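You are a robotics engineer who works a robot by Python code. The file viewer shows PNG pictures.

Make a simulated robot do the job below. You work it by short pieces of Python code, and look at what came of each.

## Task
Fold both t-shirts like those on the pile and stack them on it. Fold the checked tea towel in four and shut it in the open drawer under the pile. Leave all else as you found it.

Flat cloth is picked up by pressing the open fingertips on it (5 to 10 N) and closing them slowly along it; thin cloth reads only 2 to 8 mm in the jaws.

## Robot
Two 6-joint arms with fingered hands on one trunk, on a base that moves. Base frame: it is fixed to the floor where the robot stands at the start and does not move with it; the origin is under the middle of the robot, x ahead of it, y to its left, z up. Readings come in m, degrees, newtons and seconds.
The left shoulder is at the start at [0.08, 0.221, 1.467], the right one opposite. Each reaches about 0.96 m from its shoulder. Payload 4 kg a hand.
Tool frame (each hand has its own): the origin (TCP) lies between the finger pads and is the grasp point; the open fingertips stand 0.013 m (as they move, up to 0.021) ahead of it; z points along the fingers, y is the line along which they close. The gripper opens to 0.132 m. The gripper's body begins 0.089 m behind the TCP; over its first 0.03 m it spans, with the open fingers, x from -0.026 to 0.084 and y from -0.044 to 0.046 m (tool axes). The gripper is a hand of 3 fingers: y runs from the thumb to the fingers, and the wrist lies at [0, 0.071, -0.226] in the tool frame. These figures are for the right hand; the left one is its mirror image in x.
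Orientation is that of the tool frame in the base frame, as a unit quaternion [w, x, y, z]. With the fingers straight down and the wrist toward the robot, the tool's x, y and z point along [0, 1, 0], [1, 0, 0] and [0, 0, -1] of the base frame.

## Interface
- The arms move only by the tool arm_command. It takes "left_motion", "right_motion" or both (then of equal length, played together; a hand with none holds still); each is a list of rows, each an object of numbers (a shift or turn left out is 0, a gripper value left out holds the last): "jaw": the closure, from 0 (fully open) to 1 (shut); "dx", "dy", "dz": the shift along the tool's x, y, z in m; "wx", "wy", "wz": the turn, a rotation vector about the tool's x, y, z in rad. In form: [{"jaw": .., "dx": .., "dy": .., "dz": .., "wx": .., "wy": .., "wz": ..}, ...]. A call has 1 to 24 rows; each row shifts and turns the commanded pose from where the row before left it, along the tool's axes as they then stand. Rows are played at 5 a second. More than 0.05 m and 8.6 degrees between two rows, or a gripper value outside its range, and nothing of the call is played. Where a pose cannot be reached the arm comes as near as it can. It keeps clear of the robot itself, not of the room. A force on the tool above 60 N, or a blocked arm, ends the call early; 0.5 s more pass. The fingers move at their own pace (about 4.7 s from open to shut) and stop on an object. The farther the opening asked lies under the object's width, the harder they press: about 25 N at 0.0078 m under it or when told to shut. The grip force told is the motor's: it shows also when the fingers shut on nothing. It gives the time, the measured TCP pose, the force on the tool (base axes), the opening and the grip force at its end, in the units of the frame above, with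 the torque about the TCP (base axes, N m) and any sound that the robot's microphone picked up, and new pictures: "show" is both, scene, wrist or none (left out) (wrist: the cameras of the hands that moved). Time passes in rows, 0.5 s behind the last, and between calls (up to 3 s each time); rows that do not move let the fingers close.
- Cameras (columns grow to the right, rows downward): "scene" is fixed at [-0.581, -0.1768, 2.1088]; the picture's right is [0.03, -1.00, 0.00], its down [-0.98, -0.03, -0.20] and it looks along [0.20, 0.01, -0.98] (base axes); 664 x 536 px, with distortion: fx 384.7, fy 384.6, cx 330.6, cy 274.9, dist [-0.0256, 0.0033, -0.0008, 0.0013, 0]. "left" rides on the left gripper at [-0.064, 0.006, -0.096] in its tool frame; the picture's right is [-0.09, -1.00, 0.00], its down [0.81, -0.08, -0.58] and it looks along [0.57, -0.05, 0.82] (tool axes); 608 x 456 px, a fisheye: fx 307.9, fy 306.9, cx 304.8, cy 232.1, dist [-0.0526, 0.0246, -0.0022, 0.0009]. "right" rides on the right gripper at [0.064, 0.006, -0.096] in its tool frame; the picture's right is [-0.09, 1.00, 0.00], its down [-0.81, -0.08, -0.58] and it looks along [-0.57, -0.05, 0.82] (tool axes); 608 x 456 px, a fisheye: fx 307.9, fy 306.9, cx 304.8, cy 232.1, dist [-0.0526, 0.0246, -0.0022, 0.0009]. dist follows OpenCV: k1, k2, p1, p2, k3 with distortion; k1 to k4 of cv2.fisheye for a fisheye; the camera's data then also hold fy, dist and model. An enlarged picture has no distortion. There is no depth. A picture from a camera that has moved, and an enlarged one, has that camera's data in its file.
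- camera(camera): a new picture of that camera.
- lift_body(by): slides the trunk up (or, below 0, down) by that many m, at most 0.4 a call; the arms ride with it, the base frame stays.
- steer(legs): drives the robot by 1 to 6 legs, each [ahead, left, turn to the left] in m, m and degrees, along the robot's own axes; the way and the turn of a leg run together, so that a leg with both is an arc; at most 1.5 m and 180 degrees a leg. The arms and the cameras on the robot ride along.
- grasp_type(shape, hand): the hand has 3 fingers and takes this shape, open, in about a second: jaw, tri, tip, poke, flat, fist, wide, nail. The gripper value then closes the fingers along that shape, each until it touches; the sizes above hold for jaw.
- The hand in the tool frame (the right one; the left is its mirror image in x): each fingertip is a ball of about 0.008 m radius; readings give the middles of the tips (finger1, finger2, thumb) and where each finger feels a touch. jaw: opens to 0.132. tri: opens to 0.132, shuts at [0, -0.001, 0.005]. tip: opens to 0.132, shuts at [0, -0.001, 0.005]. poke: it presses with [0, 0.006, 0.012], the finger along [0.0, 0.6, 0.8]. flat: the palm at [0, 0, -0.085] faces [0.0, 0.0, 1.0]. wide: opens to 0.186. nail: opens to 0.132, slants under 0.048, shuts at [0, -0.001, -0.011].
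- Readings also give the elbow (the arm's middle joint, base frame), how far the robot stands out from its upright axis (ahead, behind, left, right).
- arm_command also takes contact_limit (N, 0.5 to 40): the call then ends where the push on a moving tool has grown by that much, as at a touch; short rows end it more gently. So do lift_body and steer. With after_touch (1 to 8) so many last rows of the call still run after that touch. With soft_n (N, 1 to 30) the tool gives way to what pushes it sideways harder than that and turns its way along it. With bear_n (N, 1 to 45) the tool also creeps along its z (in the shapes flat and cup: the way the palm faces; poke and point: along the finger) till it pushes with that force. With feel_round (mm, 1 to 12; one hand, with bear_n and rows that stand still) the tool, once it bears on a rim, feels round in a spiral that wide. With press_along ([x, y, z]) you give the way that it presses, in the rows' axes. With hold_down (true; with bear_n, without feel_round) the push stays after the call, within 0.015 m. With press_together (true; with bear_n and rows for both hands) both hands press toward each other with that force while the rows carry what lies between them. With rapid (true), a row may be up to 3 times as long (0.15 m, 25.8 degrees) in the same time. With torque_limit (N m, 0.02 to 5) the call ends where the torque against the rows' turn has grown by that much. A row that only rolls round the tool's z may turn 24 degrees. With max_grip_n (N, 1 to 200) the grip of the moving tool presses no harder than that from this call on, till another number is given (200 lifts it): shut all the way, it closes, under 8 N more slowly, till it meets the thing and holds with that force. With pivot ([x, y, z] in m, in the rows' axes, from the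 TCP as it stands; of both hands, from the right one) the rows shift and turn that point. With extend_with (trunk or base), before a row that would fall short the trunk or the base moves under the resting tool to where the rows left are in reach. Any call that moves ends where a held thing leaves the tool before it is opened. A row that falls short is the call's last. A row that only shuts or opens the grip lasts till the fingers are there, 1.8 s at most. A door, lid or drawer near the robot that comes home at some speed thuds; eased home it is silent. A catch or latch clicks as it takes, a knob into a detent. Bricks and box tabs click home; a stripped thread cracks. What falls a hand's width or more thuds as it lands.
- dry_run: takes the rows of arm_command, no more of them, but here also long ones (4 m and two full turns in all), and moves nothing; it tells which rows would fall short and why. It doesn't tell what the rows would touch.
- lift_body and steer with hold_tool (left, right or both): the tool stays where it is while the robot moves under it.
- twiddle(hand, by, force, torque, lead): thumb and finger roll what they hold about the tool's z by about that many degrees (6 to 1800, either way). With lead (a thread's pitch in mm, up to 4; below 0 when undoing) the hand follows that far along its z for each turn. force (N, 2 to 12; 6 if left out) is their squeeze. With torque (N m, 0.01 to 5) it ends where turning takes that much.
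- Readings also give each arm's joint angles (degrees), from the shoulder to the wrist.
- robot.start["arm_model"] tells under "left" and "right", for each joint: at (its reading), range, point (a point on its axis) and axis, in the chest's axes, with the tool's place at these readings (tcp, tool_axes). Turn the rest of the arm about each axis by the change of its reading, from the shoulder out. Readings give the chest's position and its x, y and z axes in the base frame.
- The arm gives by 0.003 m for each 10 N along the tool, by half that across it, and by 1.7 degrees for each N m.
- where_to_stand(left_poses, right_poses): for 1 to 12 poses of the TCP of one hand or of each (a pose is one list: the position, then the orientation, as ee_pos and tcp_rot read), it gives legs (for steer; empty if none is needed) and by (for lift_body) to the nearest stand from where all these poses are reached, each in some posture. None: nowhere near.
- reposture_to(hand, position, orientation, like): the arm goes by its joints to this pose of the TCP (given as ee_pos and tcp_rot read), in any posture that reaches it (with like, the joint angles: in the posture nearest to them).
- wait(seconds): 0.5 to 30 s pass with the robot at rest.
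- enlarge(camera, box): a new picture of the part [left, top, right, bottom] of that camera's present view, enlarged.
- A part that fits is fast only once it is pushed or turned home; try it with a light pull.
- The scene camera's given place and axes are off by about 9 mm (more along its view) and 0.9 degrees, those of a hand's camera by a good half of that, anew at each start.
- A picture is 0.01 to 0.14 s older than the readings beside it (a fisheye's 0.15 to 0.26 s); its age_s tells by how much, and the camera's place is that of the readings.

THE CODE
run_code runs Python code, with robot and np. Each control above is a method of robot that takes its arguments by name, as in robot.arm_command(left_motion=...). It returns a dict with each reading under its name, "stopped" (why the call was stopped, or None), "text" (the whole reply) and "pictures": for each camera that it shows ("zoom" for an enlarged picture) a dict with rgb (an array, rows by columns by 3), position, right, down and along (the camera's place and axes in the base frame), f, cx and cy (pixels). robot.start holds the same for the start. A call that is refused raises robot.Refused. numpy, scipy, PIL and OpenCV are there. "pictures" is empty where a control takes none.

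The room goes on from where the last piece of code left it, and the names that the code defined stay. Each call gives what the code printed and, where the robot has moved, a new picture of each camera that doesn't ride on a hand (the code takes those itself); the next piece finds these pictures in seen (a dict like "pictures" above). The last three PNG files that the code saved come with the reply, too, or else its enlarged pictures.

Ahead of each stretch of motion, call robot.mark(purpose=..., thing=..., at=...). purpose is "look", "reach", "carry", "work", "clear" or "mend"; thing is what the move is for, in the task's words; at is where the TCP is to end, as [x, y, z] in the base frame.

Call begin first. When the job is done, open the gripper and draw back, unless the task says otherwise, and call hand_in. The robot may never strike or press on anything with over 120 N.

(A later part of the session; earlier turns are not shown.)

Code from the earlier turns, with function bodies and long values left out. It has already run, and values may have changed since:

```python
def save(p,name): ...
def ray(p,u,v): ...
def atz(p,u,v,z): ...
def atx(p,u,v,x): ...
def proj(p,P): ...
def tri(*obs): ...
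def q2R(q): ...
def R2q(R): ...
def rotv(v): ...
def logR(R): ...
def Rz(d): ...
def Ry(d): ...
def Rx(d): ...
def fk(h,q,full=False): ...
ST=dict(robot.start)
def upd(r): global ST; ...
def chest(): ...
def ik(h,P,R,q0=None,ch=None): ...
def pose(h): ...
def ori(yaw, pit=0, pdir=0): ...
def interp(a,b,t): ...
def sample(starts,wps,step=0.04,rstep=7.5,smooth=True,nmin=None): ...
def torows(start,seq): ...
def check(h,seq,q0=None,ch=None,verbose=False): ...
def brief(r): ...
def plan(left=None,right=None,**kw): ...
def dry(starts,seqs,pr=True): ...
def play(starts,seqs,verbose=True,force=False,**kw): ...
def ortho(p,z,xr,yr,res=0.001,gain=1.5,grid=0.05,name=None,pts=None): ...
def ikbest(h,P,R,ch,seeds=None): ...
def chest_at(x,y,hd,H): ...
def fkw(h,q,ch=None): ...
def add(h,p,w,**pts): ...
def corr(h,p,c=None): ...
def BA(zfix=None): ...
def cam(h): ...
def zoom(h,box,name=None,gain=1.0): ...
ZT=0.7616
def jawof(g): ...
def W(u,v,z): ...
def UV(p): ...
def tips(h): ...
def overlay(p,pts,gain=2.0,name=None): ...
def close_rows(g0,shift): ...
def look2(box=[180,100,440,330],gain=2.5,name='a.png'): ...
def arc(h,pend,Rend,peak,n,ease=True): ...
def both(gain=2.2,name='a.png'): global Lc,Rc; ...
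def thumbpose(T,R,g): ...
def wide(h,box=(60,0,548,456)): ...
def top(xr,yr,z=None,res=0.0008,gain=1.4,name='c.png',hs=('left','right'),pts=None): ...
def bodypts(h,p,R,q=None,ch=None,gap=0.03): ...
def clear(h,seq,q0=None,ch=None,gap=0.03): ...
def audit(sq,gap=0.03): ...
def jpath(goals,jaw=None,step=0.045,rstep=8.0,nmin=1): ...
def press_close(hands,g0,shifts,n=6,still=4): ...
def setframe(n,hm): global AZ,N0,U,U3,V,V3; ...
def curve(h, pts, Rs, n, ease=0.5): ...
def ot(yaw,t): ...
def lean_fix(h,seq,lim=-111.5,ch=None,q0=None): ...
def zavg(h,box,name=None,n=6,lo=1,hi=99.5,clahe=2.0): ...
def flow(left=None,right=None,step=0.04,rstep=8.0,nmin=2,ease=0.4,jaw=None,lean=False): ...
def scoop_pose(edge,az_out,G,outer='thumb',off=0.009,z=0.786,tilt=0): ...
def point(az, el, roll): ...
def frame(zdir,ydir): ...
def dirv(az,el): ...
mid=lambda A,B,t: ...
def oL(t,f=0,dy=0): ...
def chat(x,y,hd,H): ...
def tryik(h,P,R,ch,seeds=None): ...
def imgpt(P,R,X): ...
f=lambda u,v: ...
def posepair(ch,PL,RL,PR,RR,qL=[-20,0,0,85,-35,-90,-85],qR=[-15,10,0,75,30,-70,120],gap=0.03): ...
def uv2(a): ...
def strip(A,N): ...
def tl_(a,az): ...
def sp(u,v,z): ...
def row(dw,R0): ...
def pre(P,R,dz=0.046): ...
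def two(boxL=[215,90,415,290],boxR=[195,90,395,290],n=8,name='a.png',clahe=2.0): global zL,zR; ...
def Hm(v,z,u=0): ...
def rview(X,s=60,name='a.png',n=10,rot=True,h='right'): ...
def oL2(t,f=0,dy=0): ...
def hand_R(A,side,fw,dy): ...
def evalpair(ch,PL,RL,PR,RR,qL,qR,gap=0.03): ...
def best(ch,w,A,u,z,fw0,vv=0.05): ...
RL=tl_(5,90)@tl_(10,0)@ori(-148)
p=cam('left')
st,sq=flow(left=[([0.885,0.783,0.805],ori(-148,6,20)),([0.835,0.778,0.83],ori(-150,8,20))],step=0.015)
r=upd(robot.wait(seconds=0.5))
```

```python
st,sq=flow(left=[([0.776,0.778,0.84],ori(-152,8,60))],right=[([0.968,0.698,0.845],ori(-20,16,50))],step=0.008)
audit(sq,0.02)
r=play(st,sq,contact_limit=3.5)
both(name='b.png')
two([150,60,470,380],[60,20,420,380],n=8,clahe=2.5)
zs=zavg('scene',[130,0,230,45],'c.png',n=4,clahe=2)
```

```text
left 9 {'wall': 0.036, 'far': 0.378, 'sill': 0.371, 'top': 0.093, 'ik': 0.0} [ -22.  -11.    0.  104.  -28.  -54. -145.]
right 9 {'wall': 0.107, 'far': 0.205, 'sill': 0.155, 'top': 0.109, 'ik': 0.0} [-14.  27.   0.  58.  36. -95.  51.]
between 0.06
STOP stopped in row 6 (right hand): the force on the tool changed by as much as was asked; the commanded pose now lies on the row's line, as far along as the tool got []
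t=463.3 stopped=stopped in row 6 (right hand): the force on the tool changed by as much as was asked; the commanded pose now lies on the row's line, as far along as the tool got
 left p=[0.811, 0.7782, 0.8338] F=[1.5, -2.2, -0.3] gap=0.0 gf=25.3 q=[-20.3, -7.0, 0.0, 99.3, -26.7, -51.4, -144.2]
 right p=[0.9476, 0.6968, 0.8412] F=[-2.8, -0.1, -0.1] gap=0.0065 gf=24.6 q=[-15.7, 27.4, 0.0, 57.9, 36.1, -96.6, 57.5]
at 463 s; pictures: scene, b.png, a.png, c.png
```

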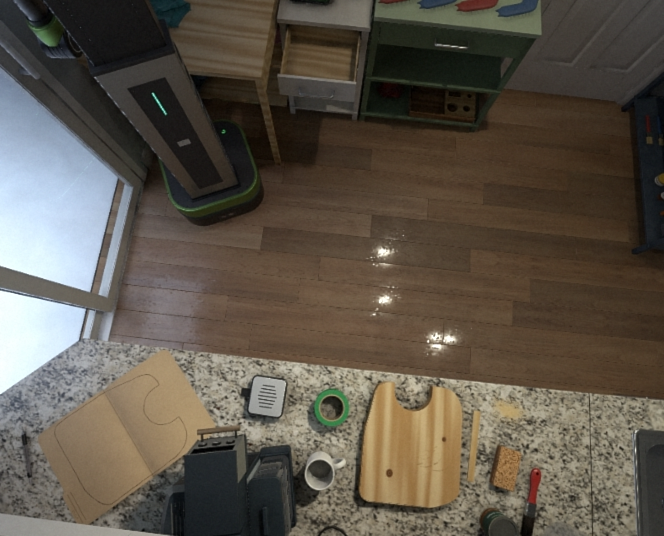

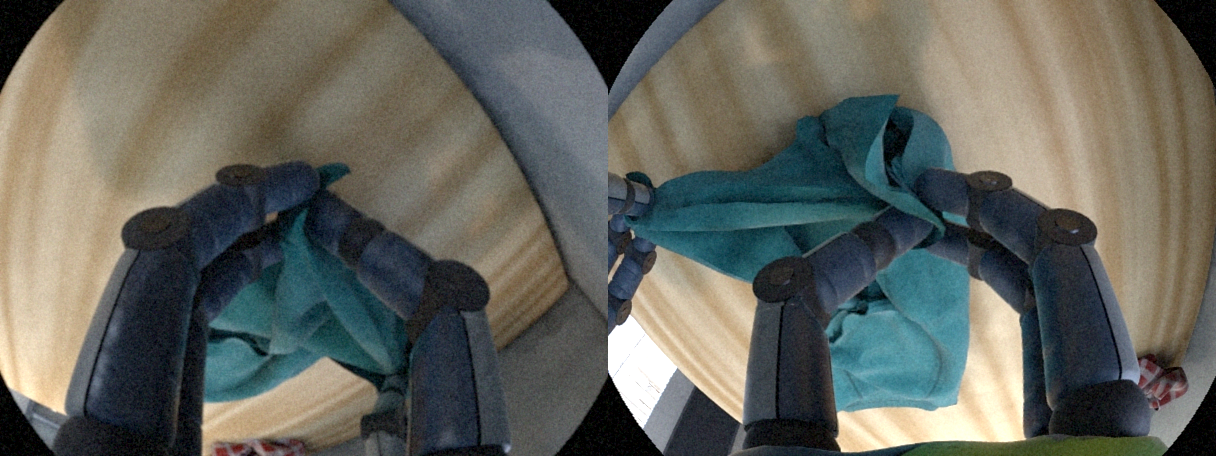

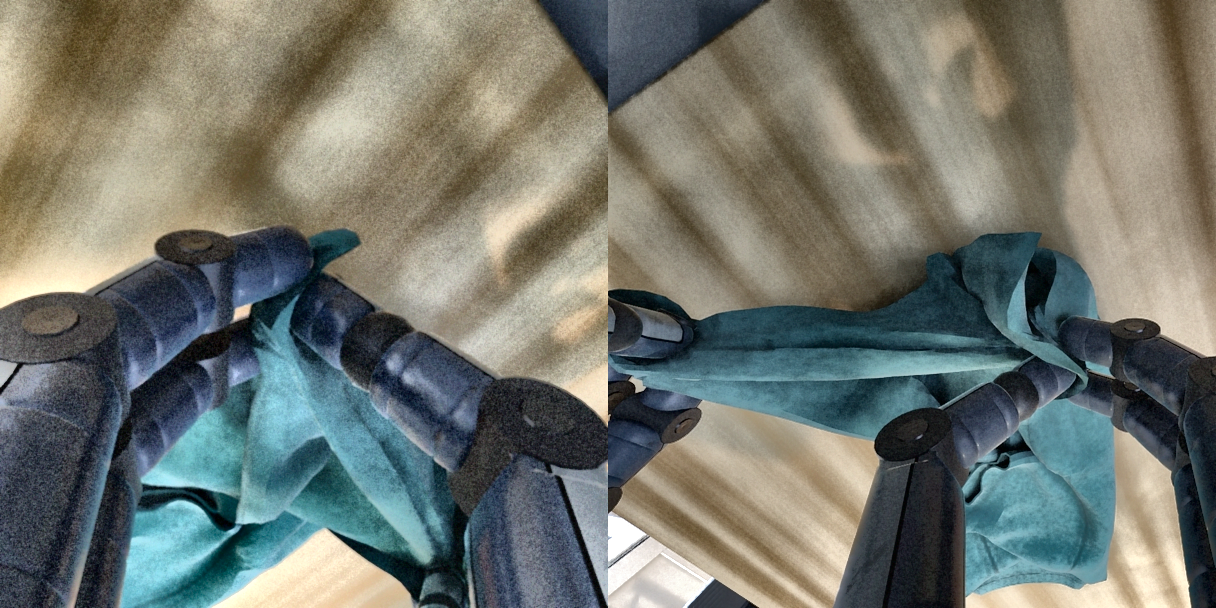

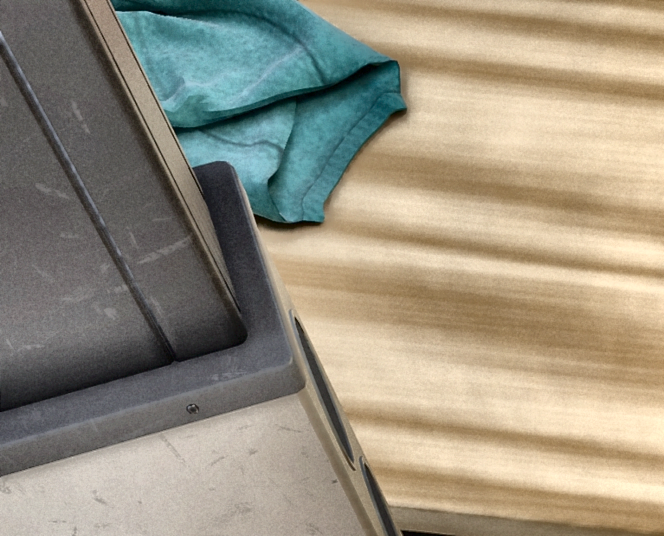

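```python
st,sq=flow(left=[([0.805,0.772,0.822],ori(-152,8,60))],right=[([0.94,0.69,0.82],ori(-24,14,60)),([0.932,0.668,0.793],ori(-24,16,70))],step=0.012)
for h in sq: sq[h]+= [[sq[h][-1][0],sq[h][-1][1],jawof(0.036) if h=='right' else None]]
audit(sq,0.036)
r=play(st,sq)
st,sq=flow(left=[([0.79,0.778,0.815],ori(-152,8,60))],right=[([0.936,0.67,0.83],ori(-26,12,60)),([0.955,0.715,0.86],ori(-40,10,50))],jaw={'right':0.045},step=0.02)
r=play(st,sq)
both(name='b.png')
zR1=zavg('right',[180,50,420,290],'a.png',n=14,clahe=3)
top((0.72,1.04),(0.42,0.86),z=ZT+0.015,res=0.0006,gain=3,name='c.png',hs=('right',))
```

```text
left 7 {'wall': 0.04, 'far': 0.394, 'sill': 0.387, 'top': 0.085, 'ik': 0.0} [ -23.   -6.    0.   97.  -30.  -52. -143.]
right 7 {'wall': 0.115, 'far': 0.215, 'sill': 0.165, 'top': 0.058, 'ik': 0.0} [-11.  22.   0.  56.  42. -92.  47.]
between 0.071
t=466.0 stopped=None
 left p=[0.8038, 0.772, 0.8219] F=[0.1, -0.8, -0.1] gap=0.0 gf=25.1 q=[-23.0, -6.5, 0.0, 96.9, -30.6, -53.1, -142.3]
 right p=[0.9331, 0.6682, 0.7931] F=[-0.4, -1.0, 0.1] gap=0.0366 gf=0.0 q=[-11.2, 21.5, 0.0, 57.0, 41.5, -91.5, 46.9]
t=467.9 stopped=None
 left p=[0.7904, 0.7788, 0.8146] F=[-0.5, -0.6, -0.4] gap=0.0 gf=25.5 q=[-21.7, -8.7, 0.0, 97.8, -30.2, -50.7, -143.0]
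 right p=[0.9544, 0.7144, 0.8597] F=[-0.3, -0.9, -0.3] gap=0.045 gf=0.0 q=[-15.7, 26.4, 0.0, 61.9, 41.1, -89.2, 72.8]
at 468 s; pictures: scene, b.png, a.png, c.png
```

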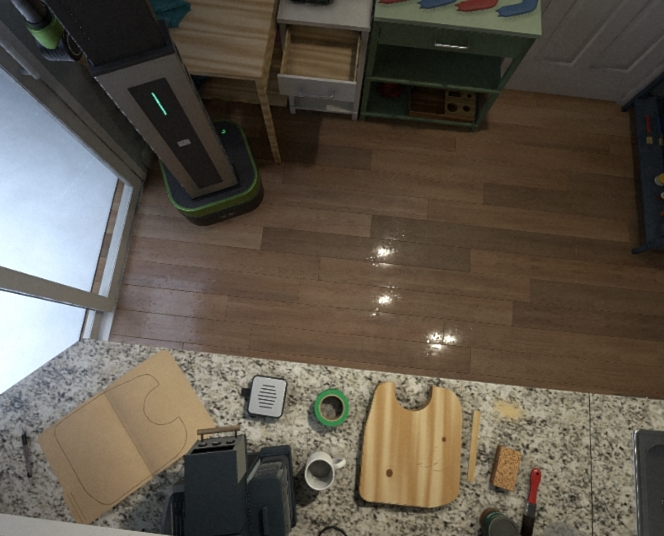

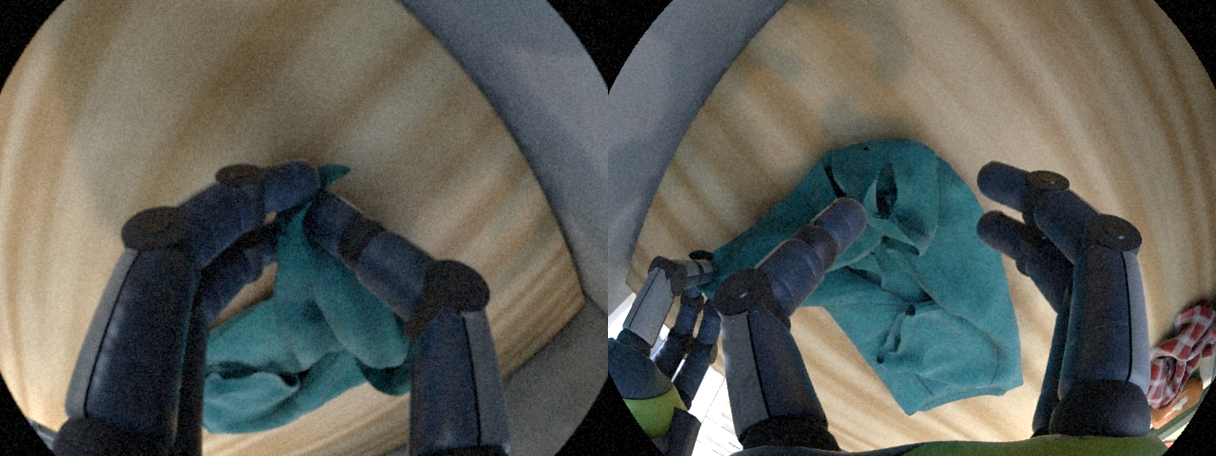

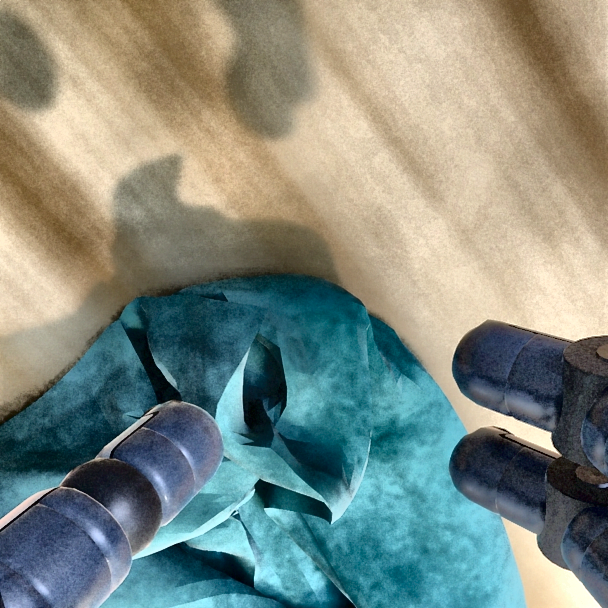

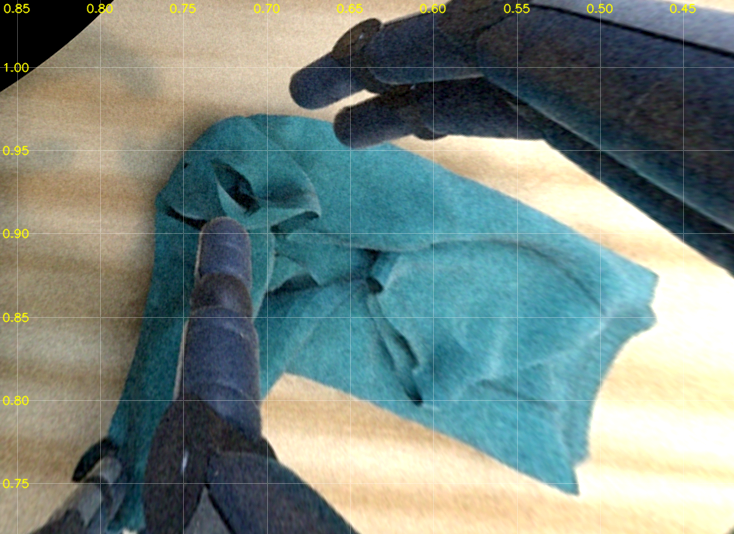

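```python
zR1=zavg('right',[220,140,350,270],'b.png',n=20,clahe=3)
st,sq=flow(right=[([0.935,0.715,0.858],ori(-15,12,50))],jaw={'right':0.05},step=0.02)
audit(sq,0.05)
r=play(st,sq)
zR2=zavg('right',[230,135,380,285],'a.png',n=20,clahe=3)
```

```text
right 4 {'wall': 0.096, 'far': 0.217, 'sill': 0.167, 'top': 0.123, 'ik': 0.0} [ -18.   28.    0.   60.   34. -100.   54.]
between 0.044
t=469.3 stopped=None
 left p=[0.7902, 0.7786, 0.8147] F=[-0.3, -0.6, -0.2] gap=0.0 gf=24.7 q=[-21.8, -8.7, 0.0, 97.8, -30.2, -50.7, -143.0]
 right p=[0.9354, 0.7158, 0.8579] F=[0.0, -1.8, -0.5] gap=0.0499 gf=0.0 q=[-18.4, 27.2, 0.0, 61.1, 34.3, -99.8, 54.3]
at 469 s; pictures: scene, b.png, a.png
```

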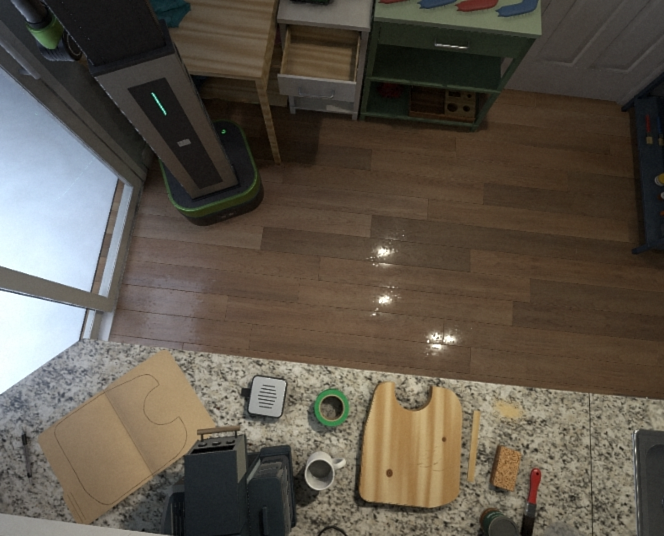

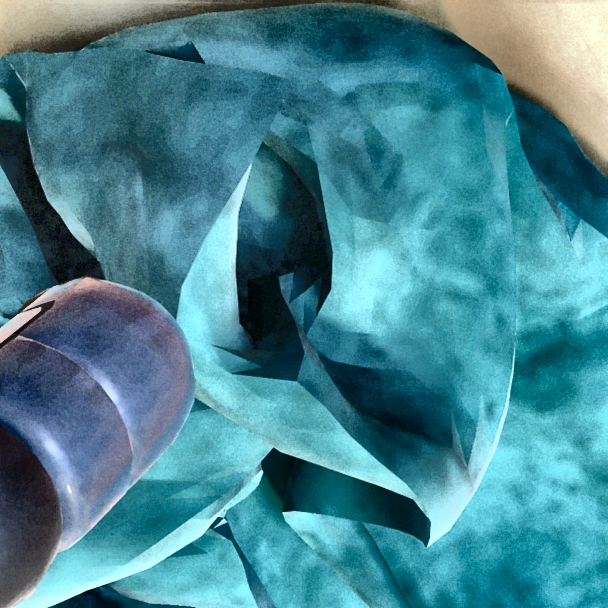

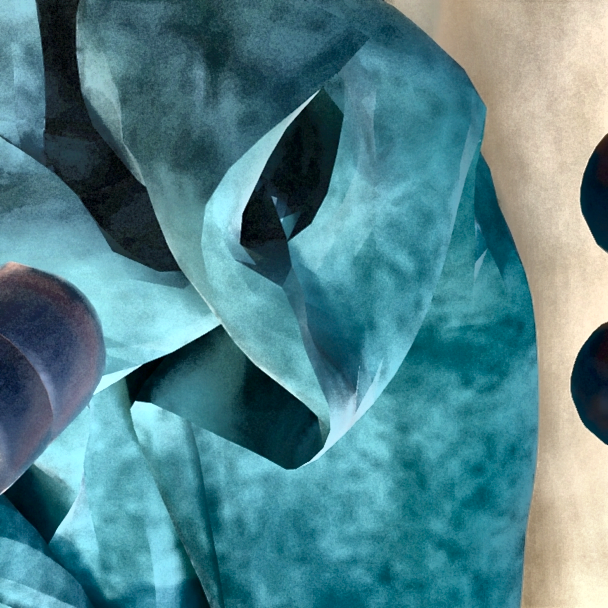

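```python
print(zR1['position'],zR2['position'])
for k,a,b in [('tip',(266,137),(322,90)),('crest',(429,546),(293,469)),('pocket bottom',(250,345),(243,245)),('seam dive',(308,335),(290,240)),('pleat tip',(273,449),(220,324)),('Z left',(283,512),(133,402)),('left wall',(180,315),(205,210)),('right wall',(503,75),(485,110)),('left hem',(103,275),(148,187))]:
    print(k,tri((zR1,*a),(zR2,*b)))
zl=rview([0.93,0.72,0.80],55,'a.png',n=16,rot=False,h='left')
```

```text
[0.9877 0.748  0.9721] [0.9414 0.7613 0.9708]
tip (array([0.9468, 0.7327, 0.8058]), [0.0019, 0.0019])
crest (array([0.9213, 0.6786, 0.8065]), [0.0007, 0.0007])
pocket bottom (array([0.9286, 0.718 , 0.8145]), [0.001, 0.001])
seam dive (array([0.9344, 0.7144, 0.8121]), [0.0001, 0.0001])
pleat tip (array([0.9209, 0.7075, 0.8153]), [0.0002, 0.0002])
Z left (array([0.8954, 0.6866, 0.774 ]), [0.0009, 0.0009])
left wall (array([0.9265, 0.7264, 0.8187]), [0.002, 0.002])
right wall (array([0.9708, 0.7141, 0.78  ]), [0.0009, 0.0009])
left hem (array([0.9222, 0.7341, 0.8184]), [0.0044, 0.0044])
at 469 s; pictures: a.png
```

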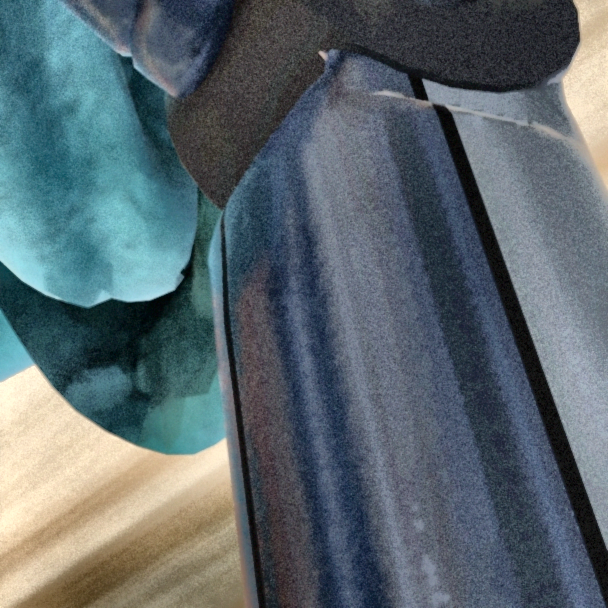

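```python
Rr=ori(-42,4,50)
st,sq=flow(right=[([0.941,0.717,0.832],Rr),([0.941,0.717,0.804],Rr)],jaw={'right':0.026},step=0.015)
audit(sq,0.03)
r=play(st,sq)
zR3=zavg('right',[215,110,395,290],'a.png',n=12,clahe=3);print(tips('right'))
```

```text
right 8 {'wall': 0.089, 'far': 0.218, 'sill': 0.168, 'top': 0.074, 'ik': 0.0} [-17.  33.   0.  42.  41. -81.  71.]
between 0.045
t=471.4 stopped=None
 left p=[0.7903, 0.7787, 0.8146] F=[-0.5, -0.6, -0.2] gap=0.0 gf=24.7 q=[-21.8, -8.8, 0.0, 97.8, -30.2, -50.7, -143.0]
 right p=[0.9408, 0.7165, 0.8044] F=[-0.3, -0.5, 0.5] gap=0.0264 gf=0.0 q=[-17.3, 32.0, 0.0, 43.7, 40.8, -81.6, 71.4]
[[0.9648 0.7114 0.8007]
 [0.9485 0.6936 0.7991]
 [0.9241 0.7307 0.8001]]
at 471 s; pictures: scene, a.png
```

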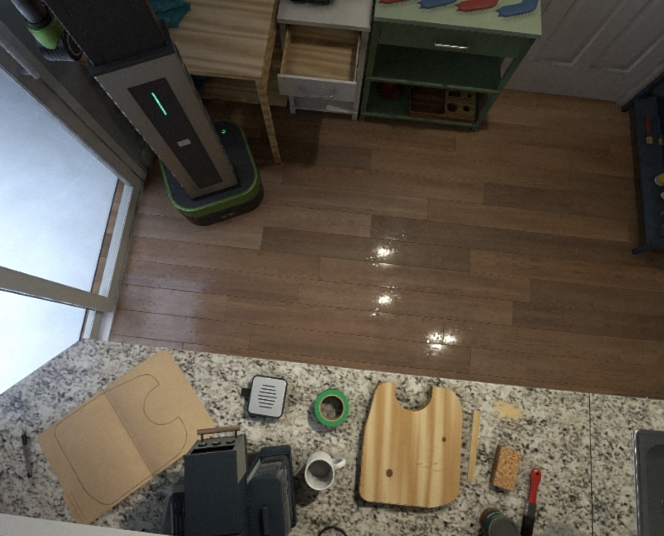

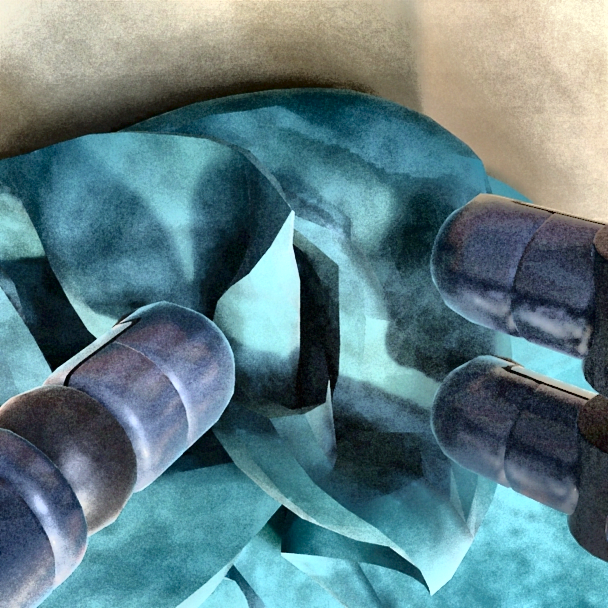

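```python
r=upd(robot.arm_command(right_motion=[dict(dz=0.003)]+close_rows(0.0264,0.0)));brief(r);print(ST['right_fingertips'])
st,sq=flow(left=[([0.785,0.778,0.835],ori(-152,8,60)),([0.772,0.782,0.845],ori(-152,8,60))],right=[([0.952,0.718,0.83],ori(-36,10,50)),([0.985,0.72,0.85],ori(-28,20,50))],step=0.008)
audit(sq,0.02);print(check('right',sq['right']))
r=play(st,sq,contact_limit=3.5)
both(name='b.png')
two([150,60,470,380],[60,20,420,380],n=8,clahe=2.5)
```

```text
t=473.9 stopped=None
 left p=[0.7902, 0.7786, 0.8147] F=[-0.4, -0.6, -0.3] gap=0.0 gf=25.2 q=[-21.8, -8.8, 0.0, 97.8, -30.2, -50.7, -143.0]
 right p=[0.9415, 0.7169, 0.801] F=[-0.4, -0.9, 0.2] gap=0.0025 gf=25.0 q=[-17.3, 32.6, 0.0, 42.1, 40.9, -80.8, 70.7]
[[0.0128, 0.0028, 0.0015], [-0.0121, 0.0033, 0.0013], [0.0, -0.001, -0.0013]]
left 10 {'wall': 0.041, 'far': 0.414, 'sill': 0.402, 'top': 0.081, 'ik': 0.0} [ -21.  -12.    0.  105.  -28.  -55. -147.]
right 10 {'wall': 0.091, 'far': 0.202, 'sill': 0.152, 'top': 0.077, 'ik': 0.0} [-14.  28.   0.  57.  40. -87.  54.]
between 0.058
(0.0, np.float64(3.1), array([-14.,  28.,   0.,  57.,  40., -87.,  54.]), array([-17.,  28.,   0.,  44.,  40., -87.,  54.]), array([-14.,  32.,   0.,  57.,  41., -82.,  70.]))
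STOP stopped in row 10 (right hand): the held thing left the tool; the commanded pose is now the measured one []
t=477.4 stopped=stopped in row 10 (right hand): the held thing left the tool; the commanded pose is now the measured one
 left p=[0.7716, 0.7816, 0.8448] F=[-0.5, -0.3, 0.0] gap=0.0 gf=25.2 q=[-20.8, -12.0, 0.0, 105.9, -27.2, -54.4, -147.0]
 right p=[0.9841, 0.7195, 0.8504] F=[0.0, -1.8, -1.2] gap=0.0 gf=8.2 q=[-14.0, 27.3, 0.0, 58.1, 39.9, -87.3, 54.0]
at 478 s; pictures: scene, b.png, a.png
```

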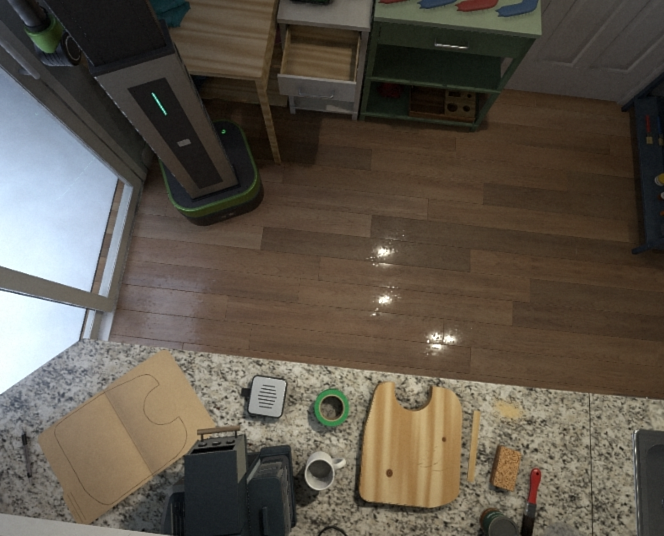

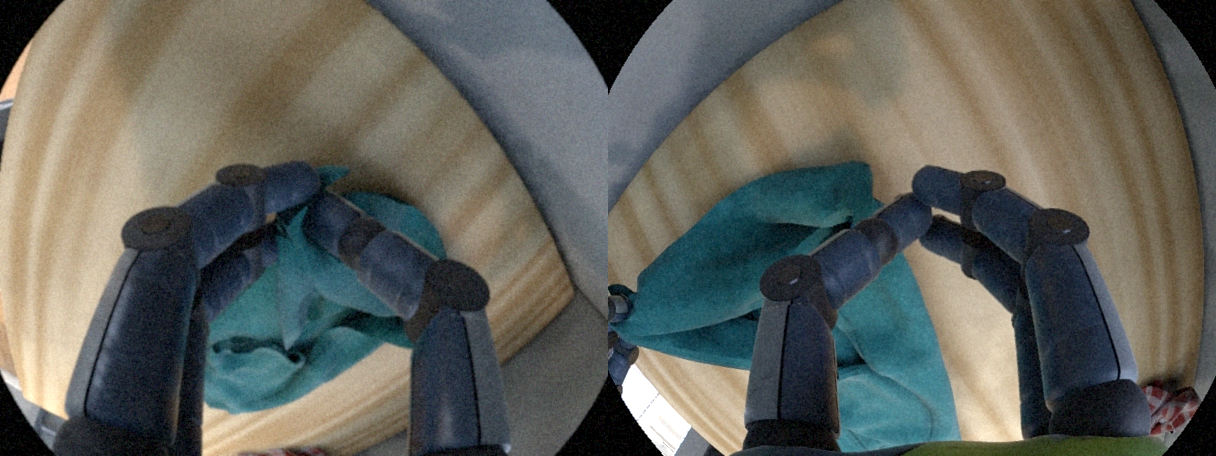

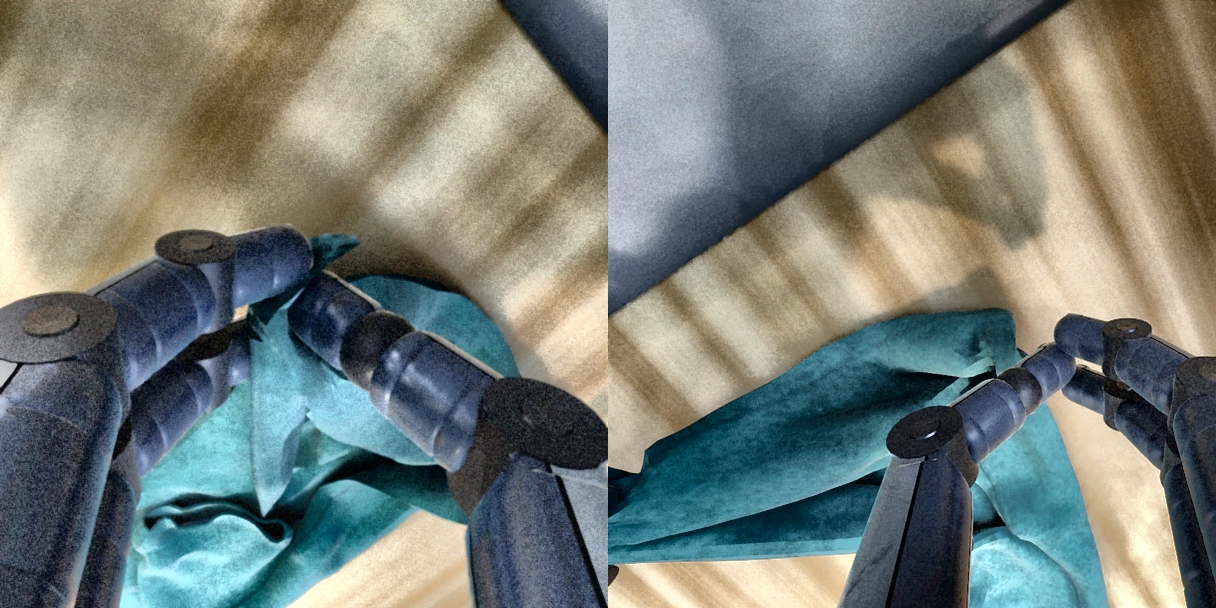

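```python
zR1=zavg('right',[170,130,300,260],'b.png',n=14,clahe=3)
st,sq=flow(right=[([0.962,0.735,0.85],ori(-25,16,50))],jaw={'right':0.04},step=0.02)
r=play(st,sq)
zR2=zavg('right',[200,100,400,300],'a.png',n=16,clahe=3)
top((0.72,1.04),(0.42,0.86),z=ZT+0.02,res=0.0006,gain=3,name='c.png',hs=('right',))
```

```text
t=478.8 stopped=None
 left p=[0.7716, 0.7818, 0.8447] F=[-0.5, -0.3, 0.0] gap=0.0 gf=24.9 q=[-20.8, -12.0, 0.0, 105.9, -27.2, -54.4, -146.9]
 right p=[0.962, 0.735, 0.8502] F=[0.3, -1.4, -0.3] gap=0.0394 gf=0.0 q=[-17.2, 29.3, 0.0, 55.6, 38.2, -89.6, 56.6]
at 479 s; pictures: scene, b.png, a.png, c.png
```

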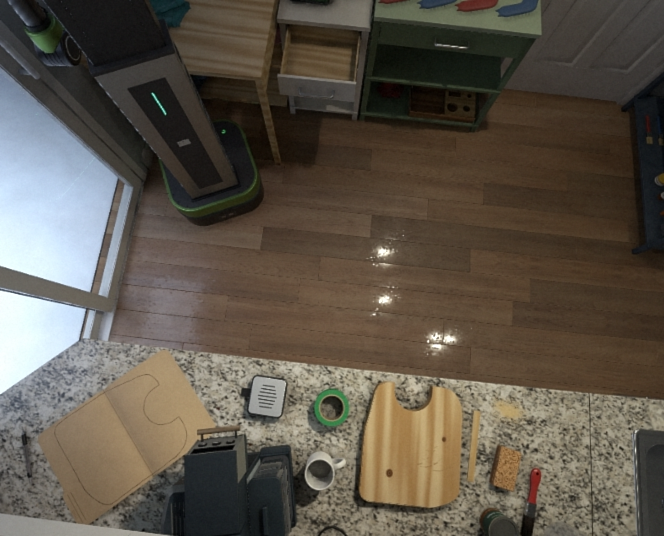

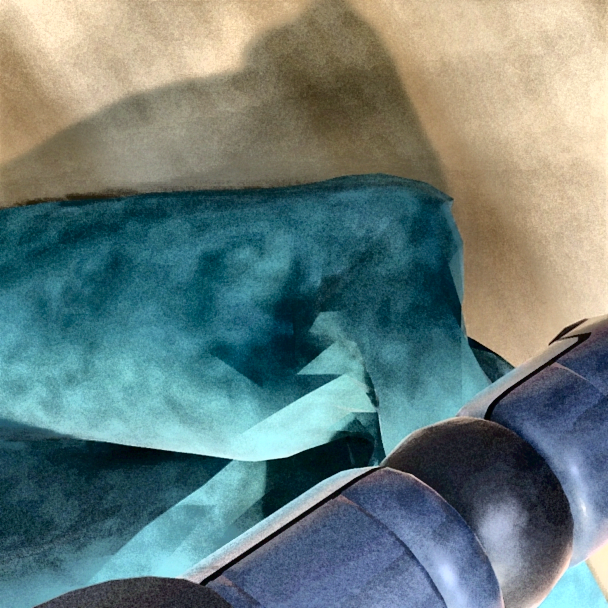

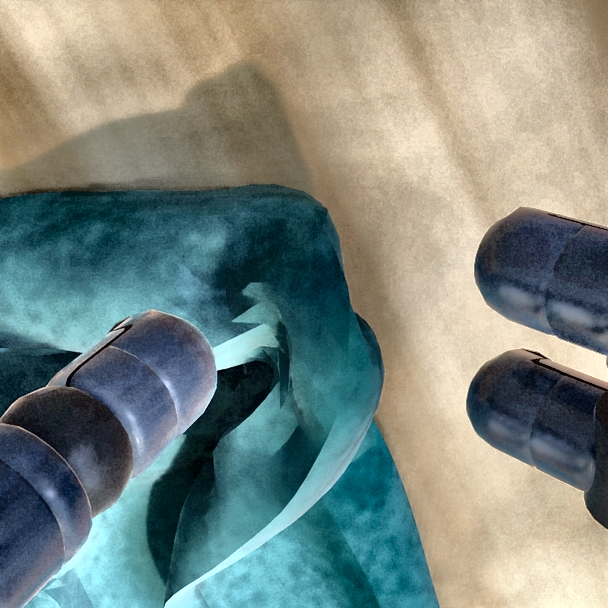

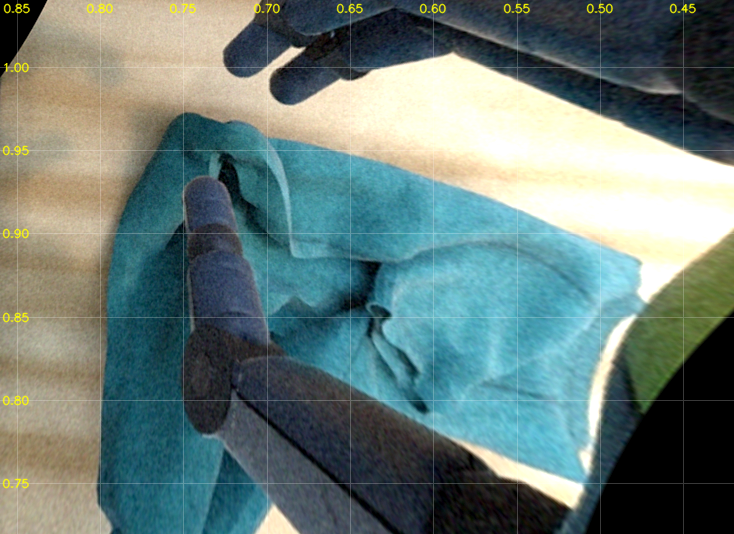

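```python
print(zR1['position'],zR2['position'])
for k,a,b in [('corner',(452,201),(327,208)),('top',(375,174),(275,184)),('zig',(315,312),(250,283)),('zig2',(296,374),(232,321)),('side',(467,335),(355,312)),('dip',(378,410),(279,345))]:
    print(k,tri((zR1,*a),(zR2,*b)))
```

```text
[0.9927 0.7459 0.9689] [0.9733 0.7698 0.9665]
corner (array([0.9735, 0.7478, 0.7782]), [0.0003, 0.0003])
top (array([0.9659, 0.7576, 0.7725]), [0.0001, 0.0001])
zig (array([0.953 , 0.7459, 0.8024]), [0.0002, 0.0002])
zig2 (array([0.9452, 0.7408, 0.7996]), [0.0002, 0.0002])
side (array([0.9687, 0.733 , 0.8136]), [0.0008, 0.0008])
dip (array([0.95  , 0.7302, 0.7944]), [0.0002, 0.0002])
at 479 s; pictures: none, as the robot has not moved
```

```python
Rr=ori(-16,13,50)
st,sq=flow(right=[([0.969,0.738,0.82],Rr),([0.968,0.739,0.785],Rr)],jaw={'right':0.024},step=0.015)
audit(sq,0.03);print(check('right',sq['right']))
r=play(st,sq)
zR3=zavg('right',[215,110,395,290],'a.png',n=12,clahe=3);print(tips('right'))
```

```text
right 7 {'wall': 0.071, 'far': 0.199, 'sill': 0.149, 'top': 0.05, 'ik': 0.007} [-18.  47.   0.  12.  36. -74.  37.]
between 0.079
(0.0067, np.float64(13.7), array([-18.,  47.,   0.,  12.,  36., -74.,  37.]), array([-18.,  31.,   0.,  12.,  35., -90.,  37.]), array([-17.,  48.,   0.,  52.,  38., -74.,  55.]))
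right hand would fall short: row 7 (row 7: the arm is stretched; short by 0.01 m and 0.0 degrees; the last pose is in reach with the trunk moved by -0.15 m; with extend_with the robot looks for a place from which the rows are in reach)
right fingertips at the last pose, as now bent (base frame): [[0.998, 0.743, 0.785], [0.991, 0.721, 0.78], [0.941, 0.748, 0.778]]
Traceback (most recent call last):
  File "code209", line 4, in <module>
    r=play(st,sq)
  File "code8", line 13, in play
    if not force and not dry(starts,seqs): raise RuntimeError('dry run fails')
                                           ^^^^^^^^^^^^^^^^^^^^^^^^^^^^^^^^^^^
RuntimeError: dry run fails
at 479 s; pictures: scene
```

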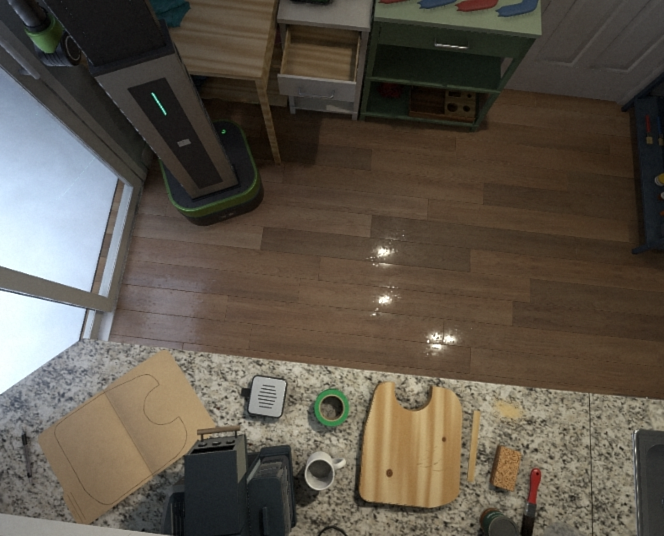

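```python
Rr=ori(-16,10,50)
st,sq=flow(right=[([0.9685,0.739,0.85],Rr)],jaw={'right':0.024},step=0.015)
r=play(st,sq)
r=upd(robot.lift_body(by=-0.063,hold_tool='left'));brief(r);print(ST['chest position'])
zR3=zavg('right',[215,110,395,290],'a.png',n=12,clahe=3);print(tips('right'))
```

```text
t=479.7 stopped=None
 left p=[0.7716, 0.7819, 0.8447] F=[-0.6, -0.2, -0.2] gap=0.0 gf=24.7 q=[-20.8, -12.0, 0.0, 105.9, -27.2, -54.4, -146.9]
 right p=[0.9684, 0.739, 0.8493] F=[0.4, -1.1, 0.3] gap=0.0239 gf=0.1 q=[-18.0, 39.1, 0.0, 39.5, 33.9, -93.3, 50.2]
t=481.2 stopped=None
 left p=[0.7713, 0.7815, 0.8454] F=[-0.9, -0.6, -0.5] gap=0.0 gf=24.8 q=[-20.8, -11.6, 0.0, 116.1, -24.4, -63.9, -152.3]
 right p=[0.969, 0.7391, 0.7872] F=[-0.1, -1.2, 0.2] gap=0.0236 gf=0.2 q=[-18.0, 39.3, 0.0, 39.2, 33.9, -93.3, 50.2]
[0.4, 0.4821, 1.3876]
[[0.9915 0.7463 0.7853]
 [0.9858 0.7226 0.7818]
 [0.9491 0.745  0.7822]]
at 481 s; pictures: scene, a.png
```

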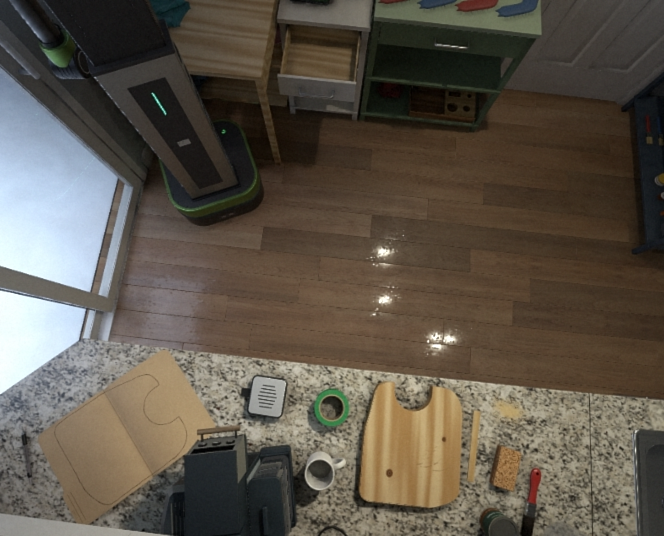

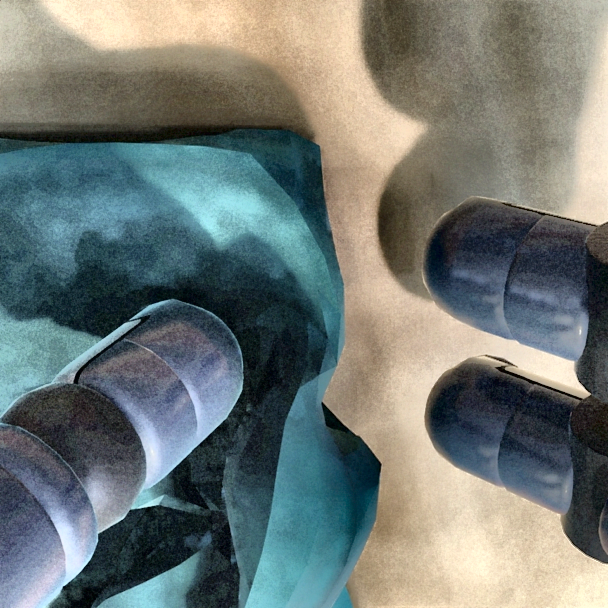

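```python
p0,R0=pose('right')
r=upd(robot.arm_command(right_motion=[row([-0.001,0,-0.004],R0),dict(row([0,0,-0.004],R0),wx=0.02)]+close_rows(0.0236,-0.008)));brief(r);print(ST['right_fingertips'])
st,sq=flow(right=[([0.965,0.742,0.805],ori(-18,15,50)),([0.975,0.745,0.835],ori(-20,20,50))],step=0.012)
r=play(st,sq,contact_limit=3.5)
both(name='b.png')
two([150,60,470,380],[60,20,420,380],n=8,clahe=2.5)
```

```text
t=483.7 stopped=None
 left p=[0.7712, 0.7815, 0.8448] F=[-0.9, -0.4, -0.4] gap=0.0 gf=24.8 q=[-20.8, -11.5, 0.0, 115.9, -24.5, -63.9, -152.2]
 right p=[0.9604, 0.7418, 0.7794] F=[-0.8, -0.6, 2.3] gap=0.0 gf=25.5 q=[-18.3, 39.6, 0.0, 36.9, 35.0, -92.1, 49.4]
[[0.0112, 0.005, 0.006], [-0.0124, 0.0052, 0.0067], [0.0004, -0.0069, 0.0052]]
t=486.8 stopped=None
 left p=[0.7712, 0.7815, 0.8448] F=[-1.0, -0.3, -0.4] gap=0.0 gf=24.7 q=[-20.8, -11.6, 0.0, 115.9, -24.5, -63.9, -152.2]
 right p=[0.9749, 0.7442, 0.8341] F=[0.3, -1.9, -1.0] gap=0.0 gf=25.1 q=[-17.0, 29.5, 0.0, 62.7, 37.3, -95.4, 54.9]
at 487 s; pictures: scene, b.png, a.png
```

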